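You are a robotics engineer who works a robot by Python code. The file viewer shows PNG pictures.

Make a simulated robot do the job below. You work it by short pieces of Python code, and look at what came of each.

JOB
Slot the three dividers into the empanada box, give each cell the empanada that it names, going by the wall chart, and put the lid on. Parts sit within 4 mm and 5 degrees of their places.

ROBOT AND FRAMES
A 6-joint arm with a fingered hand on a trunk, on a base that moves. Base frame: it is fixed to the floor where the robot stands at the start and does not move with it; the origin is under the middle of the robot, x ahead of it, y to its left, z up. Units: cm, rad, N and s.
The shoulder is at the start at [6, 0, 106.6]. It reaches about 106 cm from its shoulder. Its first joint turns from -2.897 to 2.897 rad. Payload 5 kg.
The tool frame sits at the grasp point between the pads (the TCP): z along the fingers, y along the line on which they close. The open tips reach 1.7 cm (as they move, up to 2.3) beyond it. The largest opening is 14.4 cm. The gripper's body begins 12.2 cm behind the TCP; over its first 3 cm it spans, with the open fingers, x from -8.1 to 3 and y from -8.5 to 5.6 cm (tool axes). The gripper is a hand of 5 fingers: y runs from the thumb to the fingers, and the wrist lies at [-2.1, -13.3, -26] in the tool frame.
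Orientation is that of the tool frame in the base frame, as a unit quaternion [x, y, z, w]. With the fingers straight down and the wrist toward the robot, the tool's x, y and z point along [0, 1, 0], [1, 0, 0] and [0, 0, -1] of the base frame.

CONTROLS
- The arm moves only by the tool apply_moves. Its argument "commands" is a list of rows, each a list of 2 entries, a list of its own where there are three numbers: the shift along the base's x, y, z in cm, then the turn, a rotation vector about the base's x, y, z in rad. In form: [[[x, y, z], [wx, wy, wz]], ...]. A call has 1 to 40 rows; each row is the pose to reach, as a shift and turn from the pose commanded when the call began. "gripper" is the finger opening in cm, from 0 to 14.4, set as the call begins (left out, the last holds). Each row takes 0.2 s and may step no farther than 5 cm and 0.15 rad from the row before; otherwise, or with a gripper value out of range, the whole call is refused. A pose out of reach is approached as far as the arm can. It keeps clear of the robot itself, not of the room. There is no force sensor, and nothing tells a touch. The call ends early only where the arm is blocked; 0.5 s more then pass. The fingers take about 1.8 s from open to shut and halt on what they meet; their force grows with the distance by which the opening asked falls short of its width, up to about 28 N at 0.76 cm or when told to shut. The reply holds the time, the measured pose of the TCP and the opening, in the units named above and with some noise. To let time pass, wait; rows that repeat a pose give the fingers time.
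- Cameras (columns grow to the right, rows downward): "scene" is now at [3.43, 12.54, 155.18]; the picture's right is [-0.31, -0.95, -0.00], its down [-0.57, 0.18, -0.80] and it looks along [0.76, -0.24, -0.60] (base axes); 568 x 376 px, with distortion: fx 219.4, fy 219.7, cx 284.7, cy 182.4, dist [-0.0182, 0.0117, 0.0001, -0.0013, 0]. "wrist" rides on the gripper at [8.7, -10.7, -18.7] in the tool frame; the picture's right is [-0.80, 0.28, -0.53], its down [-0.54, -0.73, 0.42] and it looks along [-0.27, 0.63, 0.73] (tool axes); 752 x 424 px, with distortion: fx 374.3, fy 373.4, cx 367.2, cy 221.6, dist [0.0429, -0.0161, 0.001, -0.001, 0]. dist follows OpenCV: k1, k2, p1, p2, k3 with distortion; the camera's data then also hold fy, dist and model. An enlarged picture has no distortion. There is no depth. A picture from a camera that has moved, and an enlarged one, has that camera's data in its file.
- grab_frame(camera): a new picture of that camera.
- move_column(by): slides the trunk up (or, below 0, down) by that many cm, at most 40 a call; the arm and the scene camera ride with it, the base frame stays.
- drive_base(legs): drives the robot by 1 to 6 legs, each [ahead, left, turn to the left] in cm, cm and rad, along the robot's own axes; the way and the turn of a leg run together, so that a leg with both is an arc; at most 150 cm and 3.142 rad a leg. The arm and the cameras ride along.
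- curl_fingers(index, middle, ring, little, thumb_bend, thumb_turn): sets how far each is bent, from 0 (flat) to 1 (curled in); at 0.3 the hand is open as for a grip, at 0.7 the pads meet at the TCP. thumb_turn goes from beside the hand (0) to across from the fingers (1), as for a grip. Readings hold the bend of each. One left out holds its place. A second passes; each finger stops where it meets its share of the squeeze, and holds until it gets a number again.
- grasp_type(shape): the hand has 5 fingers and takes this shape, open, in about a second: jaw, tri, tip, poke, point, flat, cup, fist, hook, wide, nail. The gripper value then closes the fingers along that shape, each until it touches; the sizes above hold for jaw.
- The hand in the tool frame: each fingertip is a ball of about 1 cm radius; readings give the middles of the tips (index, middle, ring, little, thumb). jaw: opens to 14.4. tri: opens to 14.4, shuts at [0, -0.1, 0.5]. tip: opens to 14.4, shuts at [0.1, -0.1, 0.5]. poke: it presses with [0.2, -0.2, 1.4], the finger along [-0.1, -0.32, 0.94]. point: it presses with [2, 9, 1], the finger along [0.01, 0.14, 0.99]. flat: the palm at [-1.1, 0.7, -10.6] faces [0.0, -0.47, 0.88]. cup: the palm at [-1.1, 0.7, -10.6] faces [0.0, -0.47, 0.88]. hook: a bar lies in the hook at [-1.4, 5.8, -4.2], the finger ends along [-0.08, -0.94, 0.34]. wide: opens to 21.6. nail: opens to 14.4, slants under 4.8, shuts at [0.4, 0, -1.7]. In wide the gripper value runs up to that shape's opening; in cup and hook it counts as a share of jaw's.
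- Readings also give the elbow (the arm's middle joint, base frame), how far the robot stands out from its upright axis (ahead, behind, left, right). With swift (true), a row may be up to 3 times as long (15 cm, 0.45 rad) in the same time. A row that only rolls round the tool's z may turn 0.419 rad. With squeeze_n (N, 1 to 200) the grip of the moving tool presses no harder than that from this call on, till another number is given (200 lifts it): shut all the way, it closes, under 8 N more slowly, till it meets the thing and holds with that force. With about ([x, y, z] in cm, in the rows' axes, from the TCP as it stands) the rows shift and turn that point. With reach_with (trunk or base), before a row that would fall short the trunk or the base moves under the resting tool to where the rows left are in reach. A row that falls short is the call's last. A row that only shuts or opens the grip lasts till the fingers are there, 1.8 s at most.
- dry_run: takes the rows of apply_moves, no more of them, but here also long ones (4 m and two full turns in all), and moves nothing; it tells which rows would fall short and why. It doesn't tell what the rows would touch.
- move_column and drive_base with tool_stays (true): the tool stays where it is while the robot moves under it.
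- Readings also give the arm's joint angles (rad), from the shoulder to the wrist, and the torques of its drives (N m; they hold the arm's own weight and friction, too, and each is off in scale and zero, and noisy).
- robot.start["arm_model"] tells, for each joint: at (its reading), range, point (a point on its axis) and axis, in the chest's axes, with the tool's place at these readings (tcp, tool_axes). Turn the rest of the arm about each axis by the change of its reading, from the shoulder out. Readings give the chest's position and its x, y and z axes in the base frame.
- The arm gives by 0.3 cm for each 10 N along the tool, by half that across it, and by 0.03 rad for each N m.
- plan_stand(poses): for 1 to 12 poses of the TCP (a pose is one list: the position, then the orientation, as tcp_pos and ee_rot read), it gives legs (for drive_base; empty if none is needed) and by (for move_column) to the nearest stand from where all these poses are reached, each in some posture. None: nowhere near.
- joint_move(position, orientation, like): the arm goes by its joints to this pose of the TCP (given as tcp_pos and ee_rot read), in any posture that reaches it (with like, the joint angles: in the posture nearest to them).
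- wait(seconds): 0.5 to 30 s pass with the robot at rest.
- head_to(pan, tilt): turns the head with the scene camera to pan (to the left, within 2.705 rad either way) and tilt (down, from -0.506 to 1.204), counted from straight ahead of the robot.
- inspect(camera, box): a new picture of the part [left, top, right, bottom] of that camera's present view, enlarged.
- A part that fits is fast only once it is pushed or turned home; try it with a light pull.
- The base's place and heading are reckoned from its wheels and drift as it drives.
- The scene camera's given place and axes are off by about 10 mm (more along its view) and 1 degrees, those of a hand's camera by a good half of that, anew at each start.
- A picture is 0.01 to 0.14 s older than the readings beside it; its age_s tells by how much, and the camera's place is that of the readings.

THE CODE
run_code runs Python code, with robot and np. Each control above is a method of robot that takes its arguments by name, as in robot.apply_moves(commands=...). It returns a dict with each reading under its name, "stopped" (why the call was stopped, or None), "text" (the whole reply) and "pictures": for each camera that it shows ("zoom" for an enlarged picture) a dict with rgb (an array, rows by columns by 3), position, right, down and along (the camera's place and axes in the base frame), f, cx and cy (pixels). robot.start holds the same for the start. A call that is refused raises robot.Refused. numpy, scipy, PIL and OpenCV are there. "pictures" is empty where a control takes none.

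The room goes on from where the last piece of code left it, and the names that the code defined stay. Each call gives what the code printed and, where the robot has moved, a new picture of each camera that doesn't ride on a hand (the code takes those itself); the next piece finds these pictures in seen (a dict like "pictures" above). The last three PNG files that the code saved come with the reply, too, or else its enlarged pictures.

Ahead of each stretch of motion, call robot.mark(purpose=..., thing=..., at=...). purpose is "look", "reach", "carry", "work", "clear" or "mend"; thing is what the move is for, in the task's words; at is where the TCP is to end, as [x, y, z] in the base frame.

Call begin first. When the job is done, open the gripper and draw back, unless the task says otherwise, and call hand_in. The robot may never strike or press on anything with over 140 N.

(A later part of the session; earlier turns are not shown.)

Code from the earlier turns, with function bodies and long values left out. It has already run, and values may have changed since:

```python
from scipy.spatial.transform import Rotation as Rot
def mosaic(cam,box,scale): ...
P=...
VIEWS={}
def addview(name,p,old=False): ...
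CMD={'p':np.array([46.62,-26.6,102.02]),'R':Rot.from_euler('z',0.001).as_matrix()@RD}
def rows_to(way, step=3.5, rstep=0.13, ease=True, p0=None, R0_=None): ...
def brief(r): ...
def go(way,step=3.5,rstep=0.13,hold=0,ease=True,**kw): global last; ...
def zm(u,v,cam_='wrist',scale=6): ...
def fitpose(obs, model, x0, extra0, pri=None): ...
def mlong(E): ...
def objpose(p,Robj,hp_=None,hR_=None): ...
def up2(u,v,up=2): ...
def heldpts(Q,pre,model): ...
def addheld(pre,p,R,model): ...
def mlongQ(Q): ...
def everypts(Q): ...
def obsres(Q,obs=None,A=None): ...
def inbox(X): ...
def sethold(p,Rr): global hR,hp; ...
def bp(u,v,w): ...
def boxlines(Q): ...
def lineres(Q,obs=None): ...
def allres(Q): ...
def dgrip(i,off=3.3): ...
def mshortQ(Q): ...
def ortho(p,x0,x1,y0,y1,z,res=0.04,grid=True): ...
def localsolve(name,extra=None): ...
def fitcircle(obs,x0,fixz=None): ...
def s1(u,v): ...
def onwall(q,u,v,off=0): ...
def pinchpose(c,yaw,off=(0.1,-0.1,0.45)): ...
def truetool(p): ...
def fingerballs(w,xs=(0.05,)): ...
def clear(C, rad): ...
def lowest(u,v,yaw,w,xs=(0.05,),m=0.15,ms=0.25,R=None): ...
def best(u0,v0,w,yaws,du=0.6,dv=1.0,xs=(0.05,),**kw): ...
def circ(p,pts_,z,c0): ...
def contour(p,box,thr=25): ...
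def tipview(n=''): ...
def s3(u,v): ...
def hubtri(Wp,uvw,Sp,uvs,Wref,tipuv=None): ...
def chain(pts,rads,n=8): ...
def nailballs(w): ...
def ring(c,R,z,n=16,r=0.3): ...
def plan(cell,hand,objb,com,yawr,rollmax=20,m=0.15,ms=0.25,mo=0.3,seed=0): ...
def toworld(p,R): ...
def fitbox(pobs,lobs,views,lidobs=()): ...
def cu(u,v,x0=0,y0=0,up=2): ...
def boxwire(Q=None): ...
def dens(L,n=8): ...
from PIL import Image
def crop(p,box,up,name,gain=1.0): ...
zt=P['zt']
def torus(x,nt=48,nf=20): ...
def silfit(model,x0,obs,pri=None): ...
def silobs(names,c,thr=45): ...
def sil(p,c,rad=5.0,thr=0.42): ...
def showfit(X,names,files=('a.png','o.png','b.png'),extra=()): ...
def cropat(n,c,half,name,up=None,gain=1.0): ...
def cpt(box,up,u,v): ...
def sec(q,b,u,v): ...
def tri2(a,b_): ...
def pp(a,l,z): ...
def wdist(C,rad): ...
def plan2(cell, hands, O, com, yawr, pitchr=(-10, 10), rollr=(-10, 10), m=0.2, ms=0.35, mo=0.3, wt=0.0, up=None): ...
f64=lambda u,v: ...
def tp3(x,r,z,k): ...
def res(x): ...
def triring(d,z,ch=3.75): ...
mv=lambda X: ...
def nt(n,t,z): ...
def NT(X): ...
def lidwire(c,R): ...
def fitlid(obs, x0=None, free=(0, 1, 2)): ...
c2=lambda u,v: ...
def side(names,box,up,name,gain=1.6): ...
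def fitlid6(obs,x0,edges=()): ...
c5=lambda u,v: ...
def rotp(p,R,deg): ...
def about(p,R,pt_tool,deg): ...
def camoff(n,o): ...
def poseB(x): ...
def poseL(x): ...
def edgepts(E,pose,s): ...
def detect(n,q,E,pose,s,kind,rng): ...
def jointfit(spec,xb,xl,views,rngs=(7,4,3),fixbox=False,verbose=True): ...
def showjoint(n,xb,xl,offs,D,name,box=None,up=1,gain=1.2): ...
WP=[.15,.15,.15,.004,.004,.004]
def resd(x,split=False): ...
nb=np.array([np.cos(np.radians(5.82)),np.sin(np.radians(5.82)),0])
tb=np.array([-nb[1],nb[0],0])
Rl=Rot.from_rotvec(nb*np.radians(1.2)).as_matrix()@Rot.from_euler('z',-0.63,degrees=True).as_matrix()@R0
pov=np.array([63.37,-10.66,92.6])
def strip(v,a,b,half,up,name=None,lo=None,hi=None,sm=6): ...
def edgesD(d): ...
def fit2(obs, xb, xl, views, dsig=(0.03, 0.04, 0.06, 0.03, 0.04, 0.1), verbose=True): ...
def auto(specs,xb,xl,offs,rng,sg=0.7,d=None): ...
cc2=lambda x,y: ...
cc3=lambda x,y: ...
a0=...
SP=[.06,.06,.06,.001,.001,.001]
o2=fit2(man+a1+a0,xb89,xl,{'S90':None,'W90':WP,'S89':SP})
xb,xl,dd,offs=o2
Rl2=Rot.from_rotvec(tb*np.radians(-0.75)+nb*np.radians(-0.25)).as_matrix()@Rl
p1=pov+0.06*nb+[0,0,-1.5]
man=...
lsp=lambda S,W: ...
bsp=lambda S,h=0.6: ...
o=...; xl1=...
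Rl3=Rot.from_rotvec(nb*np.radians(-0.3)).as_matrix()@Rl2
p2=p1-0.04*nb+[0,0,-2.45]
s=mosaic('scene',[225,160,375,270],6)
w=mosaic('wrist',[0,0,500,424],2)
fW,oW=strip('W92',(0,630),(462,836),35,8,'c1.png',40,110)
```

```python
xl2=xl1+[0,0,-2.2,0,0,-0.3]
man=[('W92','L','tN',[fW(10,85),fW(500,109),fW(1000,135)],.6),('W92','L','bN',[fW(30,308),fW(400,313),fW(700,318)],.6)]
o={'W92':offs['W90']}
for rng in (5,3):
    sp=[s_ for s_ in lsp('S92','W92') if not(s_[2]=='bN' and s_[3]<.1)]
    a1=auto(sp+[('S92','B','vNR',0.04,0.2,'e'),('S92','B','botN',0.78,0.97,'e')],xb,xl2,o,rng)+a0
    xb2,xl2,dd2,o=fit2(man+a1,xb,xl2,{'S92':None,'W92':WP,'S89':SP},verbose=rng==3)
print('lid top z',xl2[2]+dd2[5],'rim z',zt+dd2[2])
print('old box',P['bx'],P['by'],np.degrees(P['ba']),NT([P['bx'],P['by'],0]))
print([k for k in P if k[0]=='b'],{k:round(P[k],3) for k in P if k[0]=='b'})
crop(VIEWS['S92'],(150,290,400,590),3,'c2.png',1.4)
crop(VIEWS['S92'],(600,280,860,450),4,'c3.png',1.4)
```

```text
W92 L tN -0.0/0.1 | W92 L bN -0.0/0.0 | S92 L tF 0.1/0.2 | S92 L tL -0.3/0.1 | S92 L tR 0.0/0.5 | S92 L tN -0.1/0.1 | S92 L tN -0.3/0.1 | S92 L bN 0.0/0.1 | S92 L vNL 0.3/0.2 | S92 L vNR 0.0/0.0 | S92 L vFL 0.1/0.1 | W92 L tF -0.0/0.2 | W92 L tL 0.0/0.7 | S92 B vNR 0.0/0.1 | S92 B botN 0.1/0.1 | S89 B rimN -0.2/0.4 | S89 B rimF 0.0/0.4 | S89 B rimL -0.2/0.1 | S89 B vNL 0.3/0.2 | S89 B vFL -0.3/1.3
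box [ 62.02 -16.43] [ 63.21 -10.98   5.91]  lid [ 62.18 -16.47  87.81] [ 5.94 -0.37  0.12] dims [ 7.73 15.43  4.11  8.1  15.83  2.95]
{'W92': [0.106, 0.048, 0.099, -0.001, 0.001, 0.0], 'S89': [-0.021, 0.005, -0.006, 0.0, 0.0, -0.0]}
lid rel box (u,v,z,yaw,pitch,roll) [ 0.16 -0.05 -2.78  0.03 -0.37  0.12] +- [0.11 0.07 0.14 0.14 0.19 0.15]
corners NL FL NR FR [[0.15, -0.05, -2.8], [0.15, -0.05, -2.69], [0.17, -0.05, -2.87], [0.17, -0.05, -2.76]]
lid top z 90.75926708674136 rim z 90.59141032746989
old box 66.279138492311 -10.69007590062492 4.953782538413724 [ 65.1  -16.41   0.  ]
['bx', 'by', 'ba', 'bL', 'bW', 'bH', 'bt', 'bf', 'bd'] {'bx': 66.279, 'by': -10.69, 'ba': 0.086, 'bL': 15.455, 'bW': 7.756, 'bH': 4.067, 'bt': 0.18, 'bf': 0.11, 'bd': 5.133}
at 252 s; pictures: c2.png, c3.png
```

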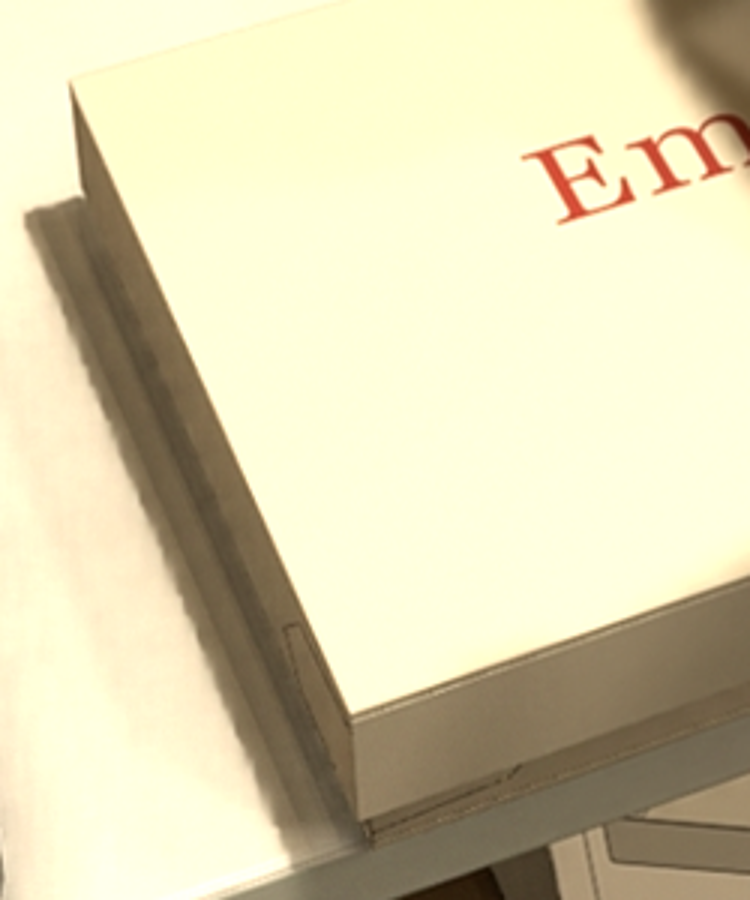

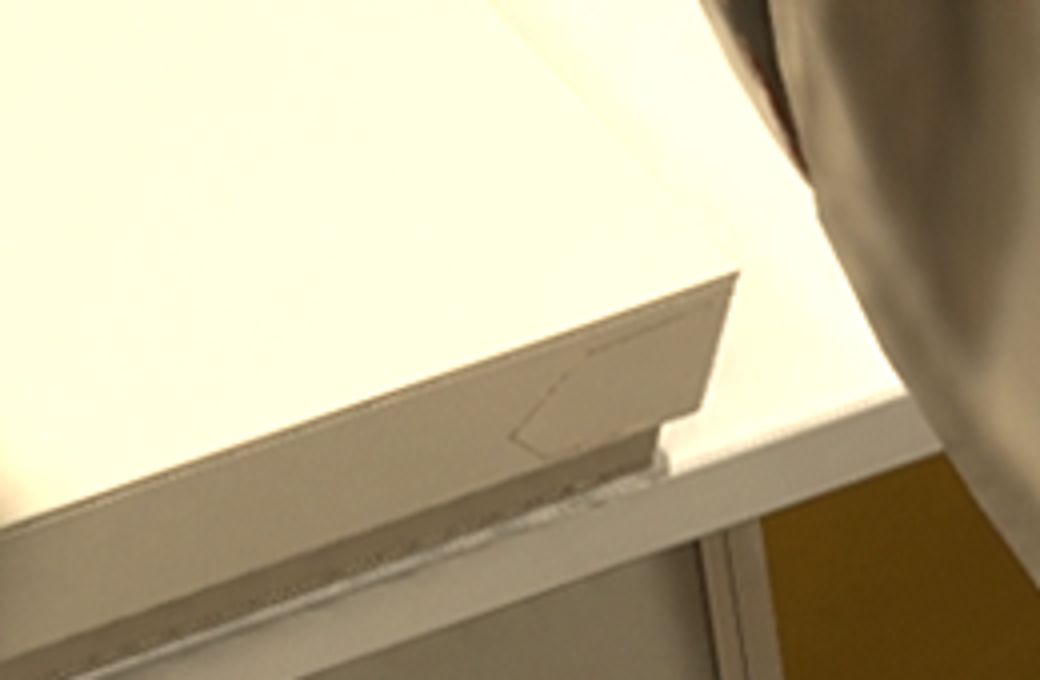

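```python
sh=np.array([P['bx']-xb[0],P['by']-xb[1],0])
Rl4=Rot.from_euler('z',-0.9,degrees=True).as_matrix()@Rl3
p3=p2+sh+0.1*nb+[0,0,0.12]
robot.mark(purpose='work',thing='empanada box',at=p3.tolist())
r=go([(p2+0.3*nb+[0,0,0.12],Rl3,0.4),(p3,Rl4,0.55)],hold=0)
s=mosaic('scene',[225,160,375,270],6); w=mosaic('wrist',[0,0,500,424],2)
addview('S93',s); addview('W93',w)
Image.fromarray(s['rgb']).save('s.png'); Image.fromarray(w['rgb']).save('w.png')
```

```text
t 253.9 stop None tcp [66.58, -10.36, 88.91] cmd [ 66.5  -10.36  88.77] rot err [-0.002, -0.0, 0.002] w 16.19 
  q [0.361, -0.04, 0.0, 2.142, 0.447, 0.588, -1.042] tau [0.7, -17.86, 0.99, -17.87, 1.39, -1.26, 0.26] chest [9.68, 0.05, 96.63] 
  tips [[0.9, 9.13, -0.12], [-1.58, 8.95, 0.24], [-3.92, 8.68, -0.22], [-6.08, 8.1, -2.78], [0.11, -9.21, -0.26]] bend [0.27, 0.28, 0.28, 0.3, 0.09, 0.97]
at 254 s; pictures: scene, s.png, w.png
```

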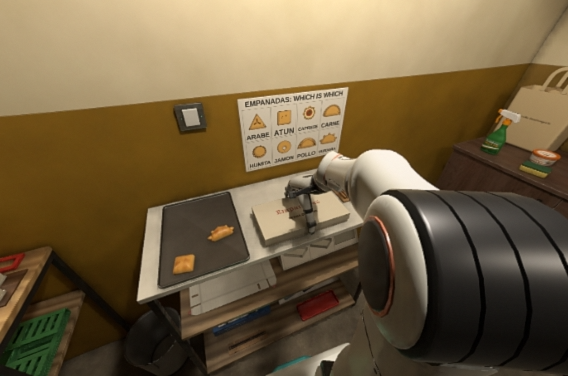

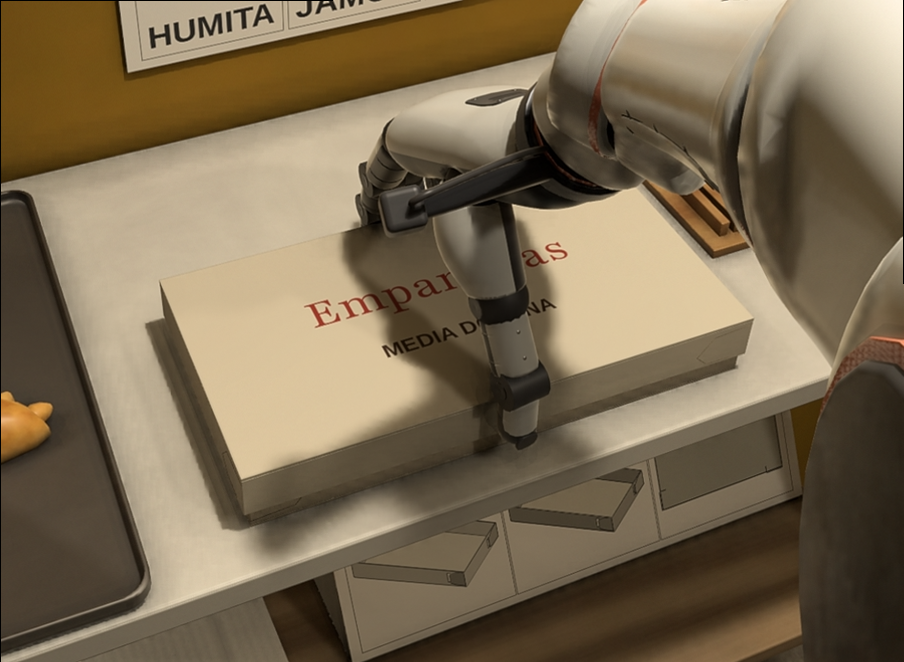

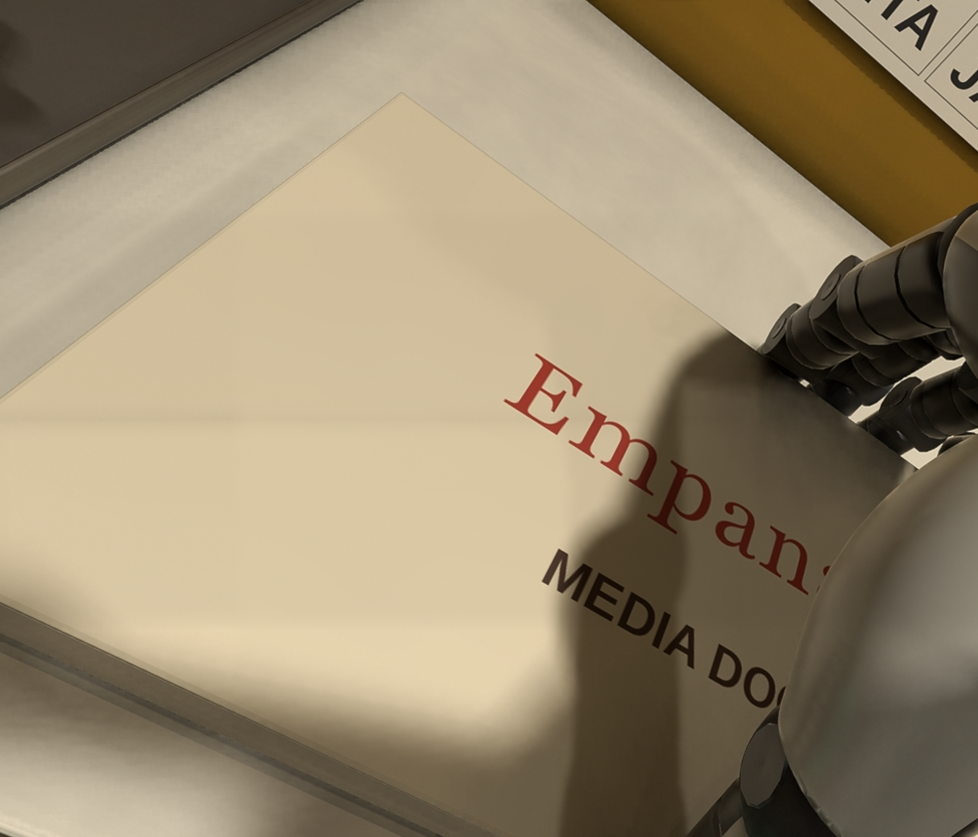

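```python
fW,oW=strip('W93',(0,630),(462,836),35,8,'c1.png',30,110)
crop(VIEWS['S93'],(140,260,390,550),3,'c2.png',1.5)
crop(VIEWS['S93'],(560,270,820,440),4,'c3.png',1.5)
xl3=xl2+np.r_[sh[:2]+0.1*nb[:2],0.05,-0.9,0,0]; xb3=np.array([P['bx'],P['by'],4.95])
o={'W93':offs['W90']}
for rng in (6,3):
    sp=[s_ for s_ in lsp('S93','W93') if not(s_[2]=='bN' and s_[3]<.1)]
    a1=auto(sp+[('S93','B','vNR',0.04,0.2,'e'),('S93','B','botN',0.7,0.97,'+'),('W93','L','tN',0.16,0.4,'-')],xb3,xl3,o,rng)
    xb3,xl3,dd3,o=fit2(a1,xb3,xl3,{'S93':None,'W93':WP},verbose=rng==3)
print('lid top z',xl3[2]+dd3[5])
```

```text
S93 L tF -0.3/0.9 | S93 L tL -0.3/0.6 | S93 L tR 0.0/0.2 | S93 L tN 0.2/0.1 | S93 L tN -0.2/0.0 | S93 L bN 0.1/0.4 | S93 L vNL 0.4/0.2 | S93 L vNR 0.0/0.0 | S93 L vFL 0.1/0.2 | W93 L tF -0.3/0.8 | W93 L tL 0.1/0.7 | S93 B vNR -0.1/0.1 | S93 B botN 0.0/0.1 | W93 L tN -0.0/0.4
box [ 64.94 -16.38] [ 66.12 -10.67   4.61]  lid [ 65.24 -16.43  87.77] [ 4.66 -0.22  0.06] dims [ 7.76 15.44  4.1   8.11 15.85  2.94]
{'W93': [-0.038, 0.014, 0.138, 0.003, 0.0, -0.001]}
lid rel box (u,v,z,yaw,pitch,roll) [ 0.29 -0.04 -2.82  0.05 -0.22  0.06] +- [0.16 0.09 0.14 0.64 0.22 0.15]
corners NL FL NR FR [[0.28, -0.05, -2.83], [0.28, -0.04, -2.77], [0.31, -0.05, -2.87], [0.31, -0.04, -2.8]]
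lid top z 90.70580323589826
at 254 s; pictures: c1.png, c2.png, c3.png
```

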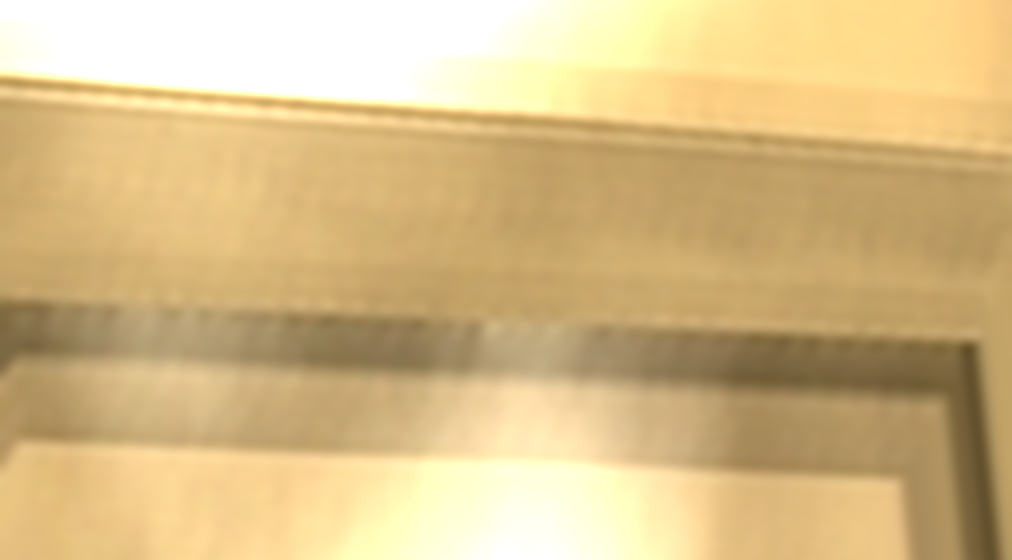

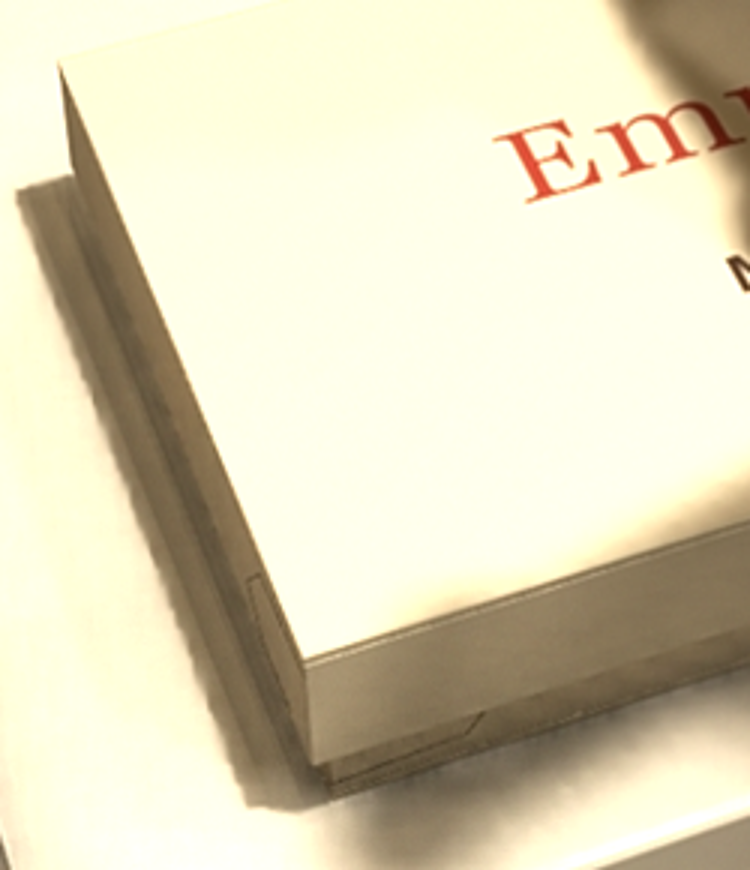

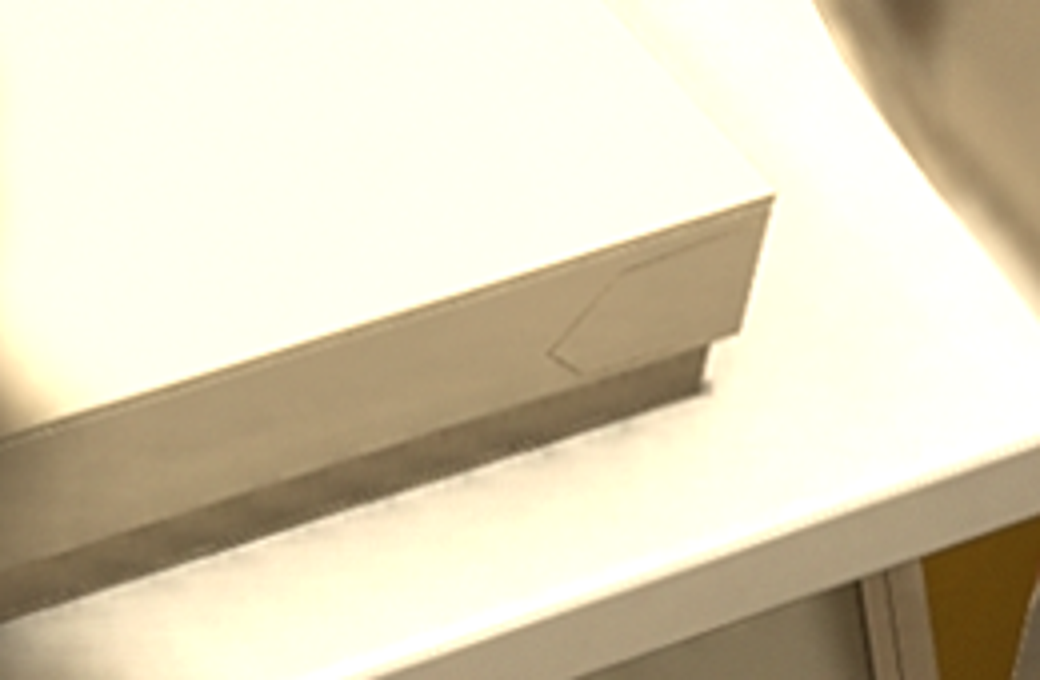

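```python
p4=p3-0.2*nb+[0,0,0.03]
robot.mark(purpose='work',thing='lid',at=p4.tolist())
r=go([(p4,Rl4,0.4)],hold=0,ease=False)
pend=p4+[0,0,17]-5*nb
robot.mark(purpose='clear',thing='lid',at=pend.tolist())
rows=[[[0,0,0],[0,0,0]]]+rows_to([(p4+[0,0,4.5],Rl4,2.0),(pend,Rl4,3.5)])
print(robot.dry_run(commands=rows)['text'])
r=robot.apply_moves(commands=rows,gripper=19.5); last=r; CMD['p']=pend.copy(); brief(r)
s=mosaic('scene',[225,160,375,270],6); w=mosaic('wrist',[0,0,752,424],2)
addview('S94',s); addview('W94',w)
Image.fromarray(s['rgb']).save('s.png'); Image.fromarray(w['rgb']).save('w.png')
```

```text
t 254.3 stop None tcp [66.23, -10.42, 88.85] cmd [ 66.3  -10.38  88.8 ] rot err [-0.002, -0.0, 0.0] w 16.19 
  q [0.363, -0.044, 0.0, 2.147, 0.45, 0.588, -1.045] tau [0.58, -17.89, 1.24, -16.55, 1.22, -0.97, 0.17] chest [9.69, 0.06, 96.63] 
  tips [[0.9, 9.13, -0.12], [-1.58, 8.95, 0.24], [-3.92, 8.76, -0.12], [-6.08, 8.1, -2.78], [0.11, -9.21, -0.26]] bend [0.27, 0.28, 0.28, 0.3, 0.1, 0.97]
every row is in reach
fingertips at the last pose, as now bent (base frame): [[70.3, -9.2, 106.0], [70.4, -11.7, 105.6], [70.4, -14.0, 106.0], [70.0, -16.3, 108.6], [52.2, -11.5, 105.9]]
t 257.6 stop None tcp [61.31, -11.08, 105.59] cmd [ 61.33 -10.89 105.8 ] rot err [-0.003, -0.002, 0.0] w 19.52 
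  q [0.433, -0.279, 0.0, 1.953, 0.115, 1.072, -0.958] tau [0.51, -14.14, 1.4, -18.34, 1.68, -1.21, 0.31] chest [9.66, 0.06, 96.63] 
  tips [[0.81, 10.74, -1.39], [-1.64, 10.85, -1.21], [-3.88, 10.84, -1.81], [-6.31, 10.45, -4.72], [0.14, -10.83, -1.31]] bend [0.2, 0.2, 0.18, 0.05, 0.0, 1.0]
at 258 s; pictures: scene, s.png, w.png
```

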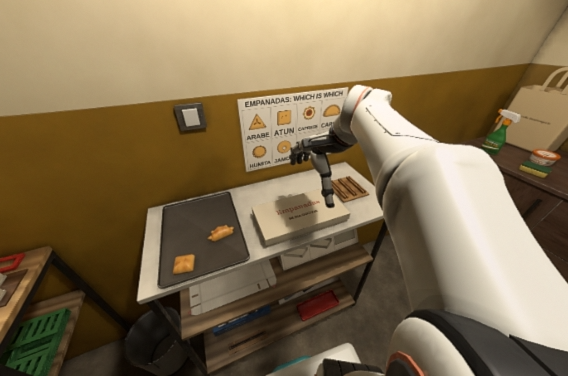

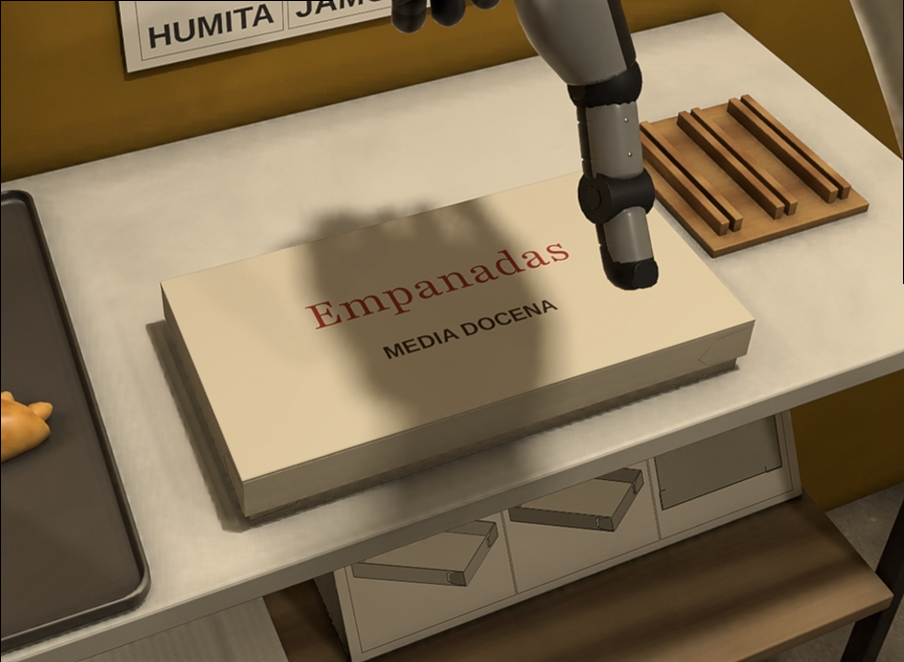

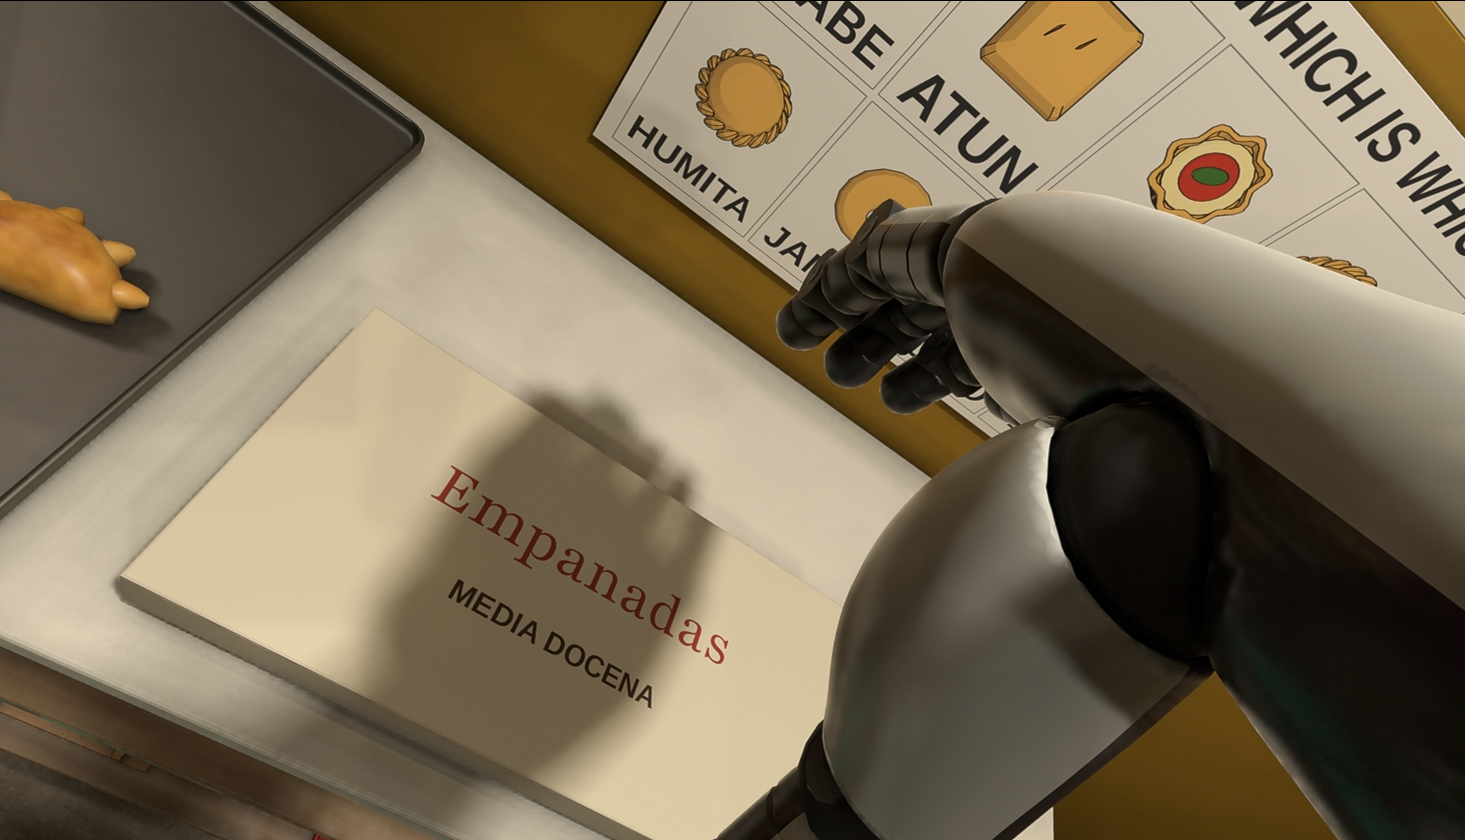

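```python
xl4=xl3+np.r_[-0.17*nb[:2],0,0,0,0]; xb4=xb3.copy(); o={'W94':np.zeros(6)}
sp=[('S94','L','tF',0.02,0.3,'e'),('S94','L','tL',0.05,0.95,'e'),('S94','L','tR',0.05,0.6,'e'),('S94','L','tN',0.7,0.98,'e'),('S94','L','tN',0.02,0.25,'e'),('S94','L','bN',0.7,0.98,'-'),('S94','L','vNL',0.2,0.8,'e'),('S94','L','vNR',0.2,0.8,'e'),('S94','L','vFL',0.2,0.8,'e'),
('W94','L','tF',0.02,0.25,'e'),('W94','L','tL',0.05,0.9,'e'),('W94','L','tN',0.02,0.3,'-'),('S94','B','vNR',0.04,0.2,'e'),('S94','B','botN',0.72,0.97,'+')]
for rng in (6,3):
    a1=auto(sp,xb4,xl4,o,rng)
    xb4,xl4,dd4,o=fit2(a1,xb4,xl4,{'S94':None,'W94':WP},verbose=rng==3)
print('lid top z',round(xl4[2]+dd4[5],2),'rim',round(zt+dd4[2],2))
t_=mosaic('scene',[130,85,400,310],4); Image.fromarray(t_['rgb']).save('all.png')
st=robot.start['pictures']['scene']['rgb']; Image.fromarray(st).resize((1136,752),Image.BICUBIC).save('start.png')
crop(VIEWS['S94'],(140,260,780,550),2,'c2.png',1.4)
```

```text
S94 L tF -0.1/0.8 | S94 L tL -0.0/0.1 | S94 L tR 0.3/0.2 | S94 L tN 0.2/0.1 | S94 L tN -0.0/0.1 | S94 L bN 0.2/0.9 | S94 L vNL 0.2/0.3 | S94 L vNR -0.1/0.0 | S94 L vFL -0.0/0.2 | W94 L tF 0.6/1.0 | W94 L tL -0.1/0.2 | W94 L tN 0.0/0.1 | S94 B vNR -0.3/1.6 | S94 B botN 0.0/0.1
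box [ 64.78 -16.25] [ 65.95 -10.56   4.59]  lid [ 65.03 -16.42  87.8 ] [ 4.65 -0.    0.04] dims [ 7.76 15.44  4.1   8.1  15.83  2.93]
{'W94': [-0.032, -0.029, 0.029, -0.001, -0.0, 0.001]}
lid rel box (u,v,z,yaw,pitch,roll) [ 0.24 -0.17 -2.79  0.06 -0.    0.04] +- [0.17 0.09 0.14 0.69 0.24 0.15]
corners NL FL NR FR [[0.23, -0.17, -2.78], [0.23, -0.16, -2.78], [0.26, -0.17, -2.8], [0.26, -0.16, -2.8]]
lid top z 90.72 rim 90.59
at 258 s; pictures: all.png, start.png, c2.png
```

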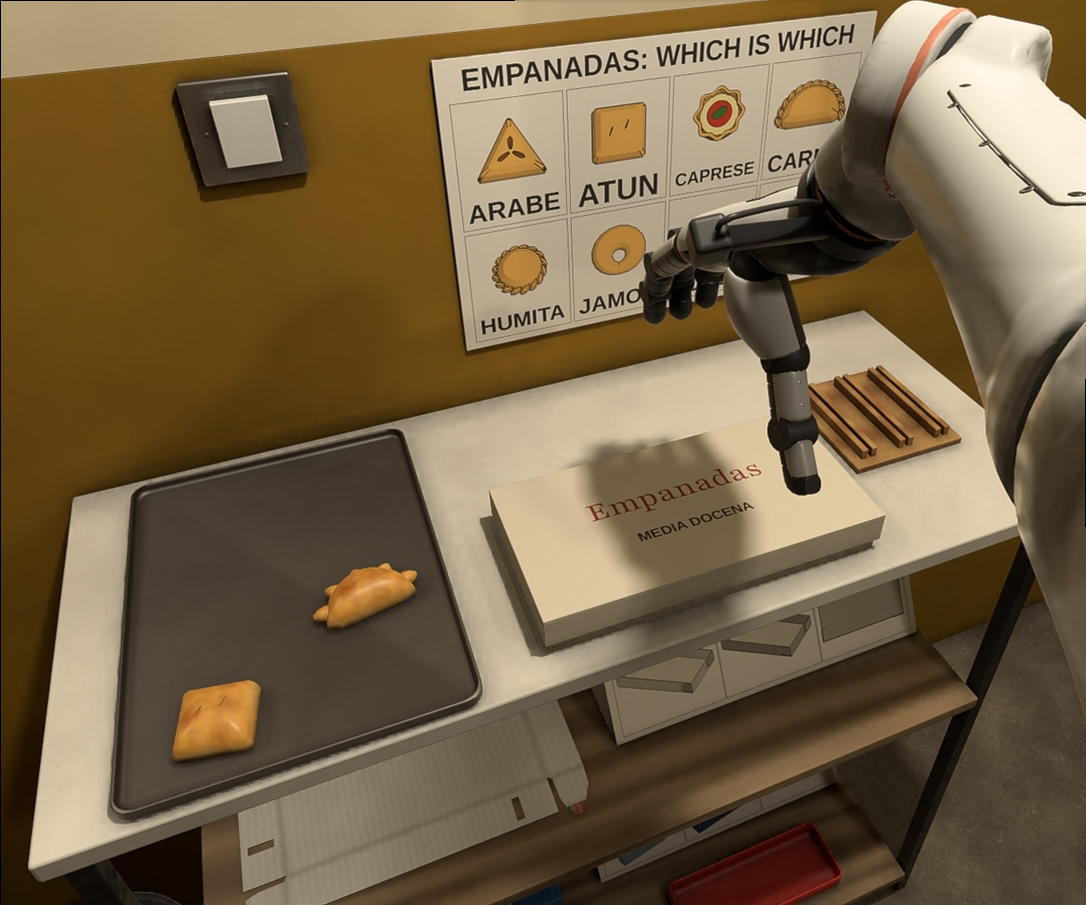

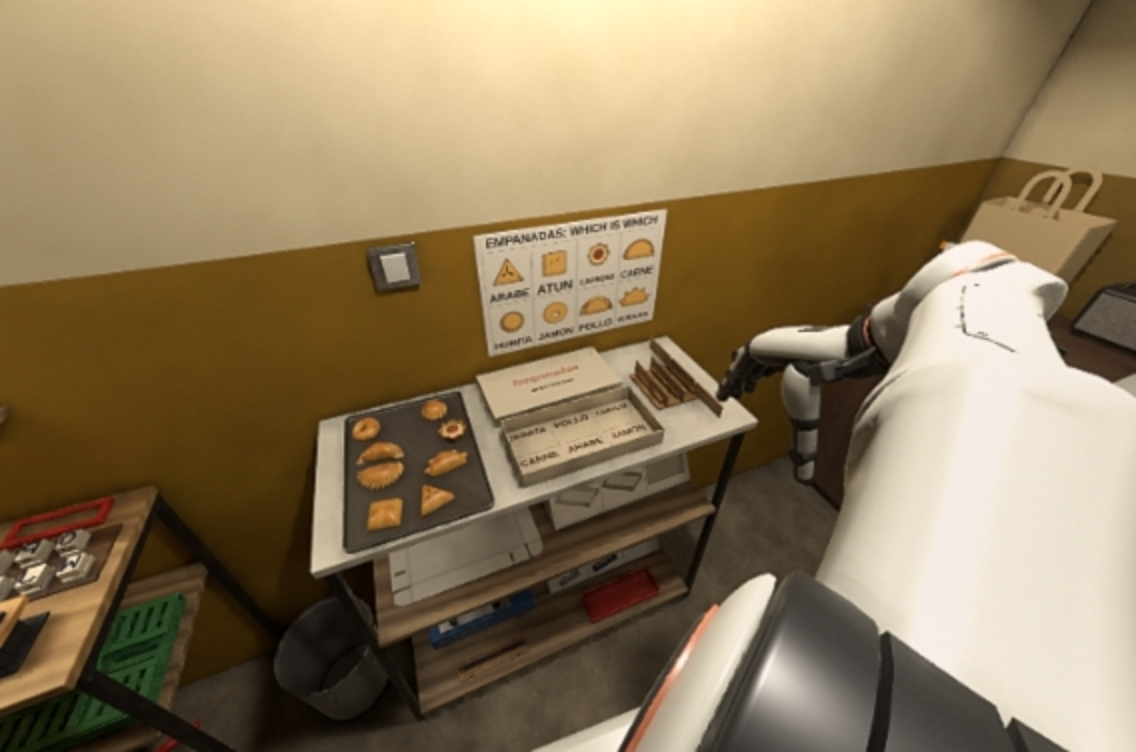

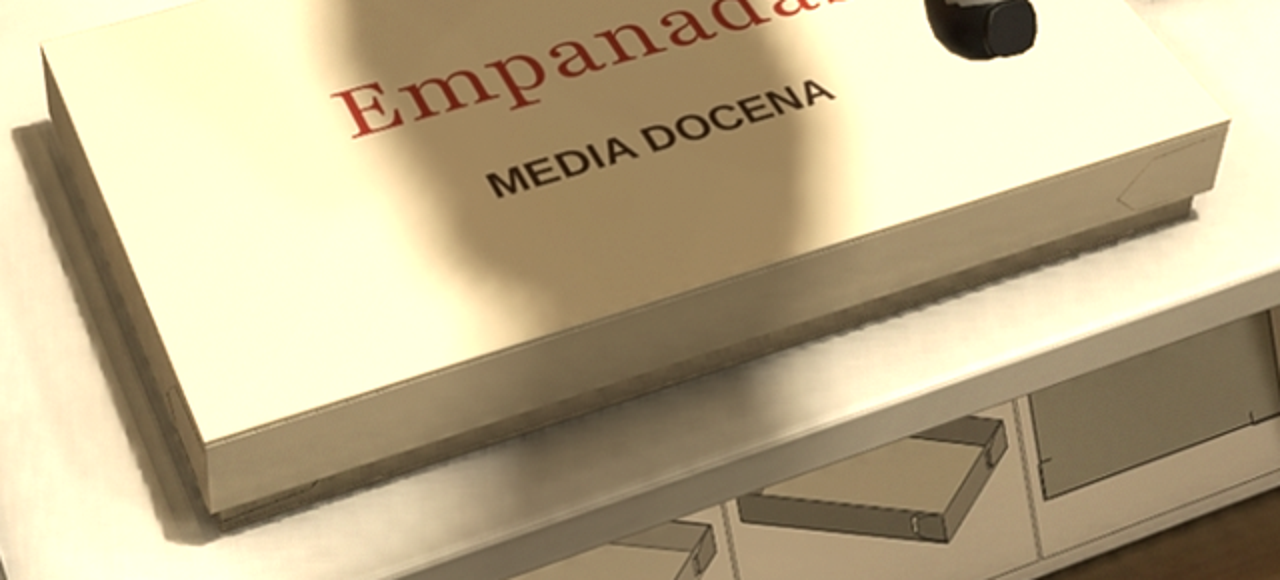

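```python
def cr(v,b,up=8,g=1.5): return np.array(Image.fromarray(np.clip(VIEWS[v]['rgb']*g,0,255).astype(np.uint8)).crop(b).resize(((b[2]-b[0])*up,(b[3]-b[1])*up),Image.BICUBIC))
A=np.hstack([cr('S93',(225,470,305,535),g=2),cr('S94',(225,470,305,535),g=2)]); B=np.hstack([cr('S93',(685,312,765,377),g=1.2),cr('S94',(685,312,765,377),g=1.2)])
Image.fromarray(np.vstack([A,B])).save('cmp.png')
```

```text
at 258 s; pictures: cmp.png
```

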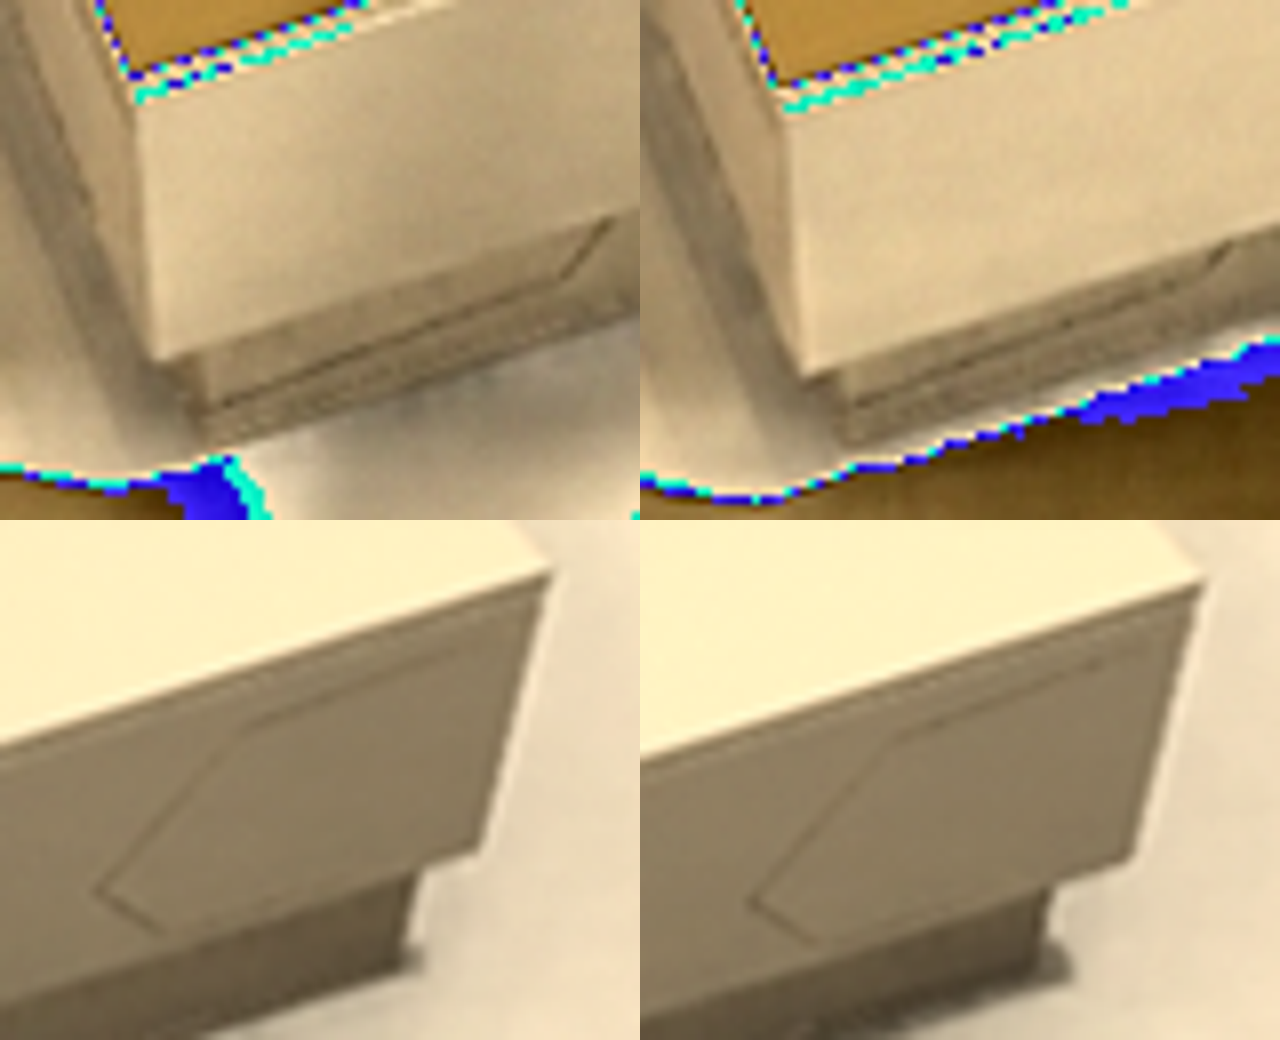

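Request:
hand_in()

```text
Handed in.
```

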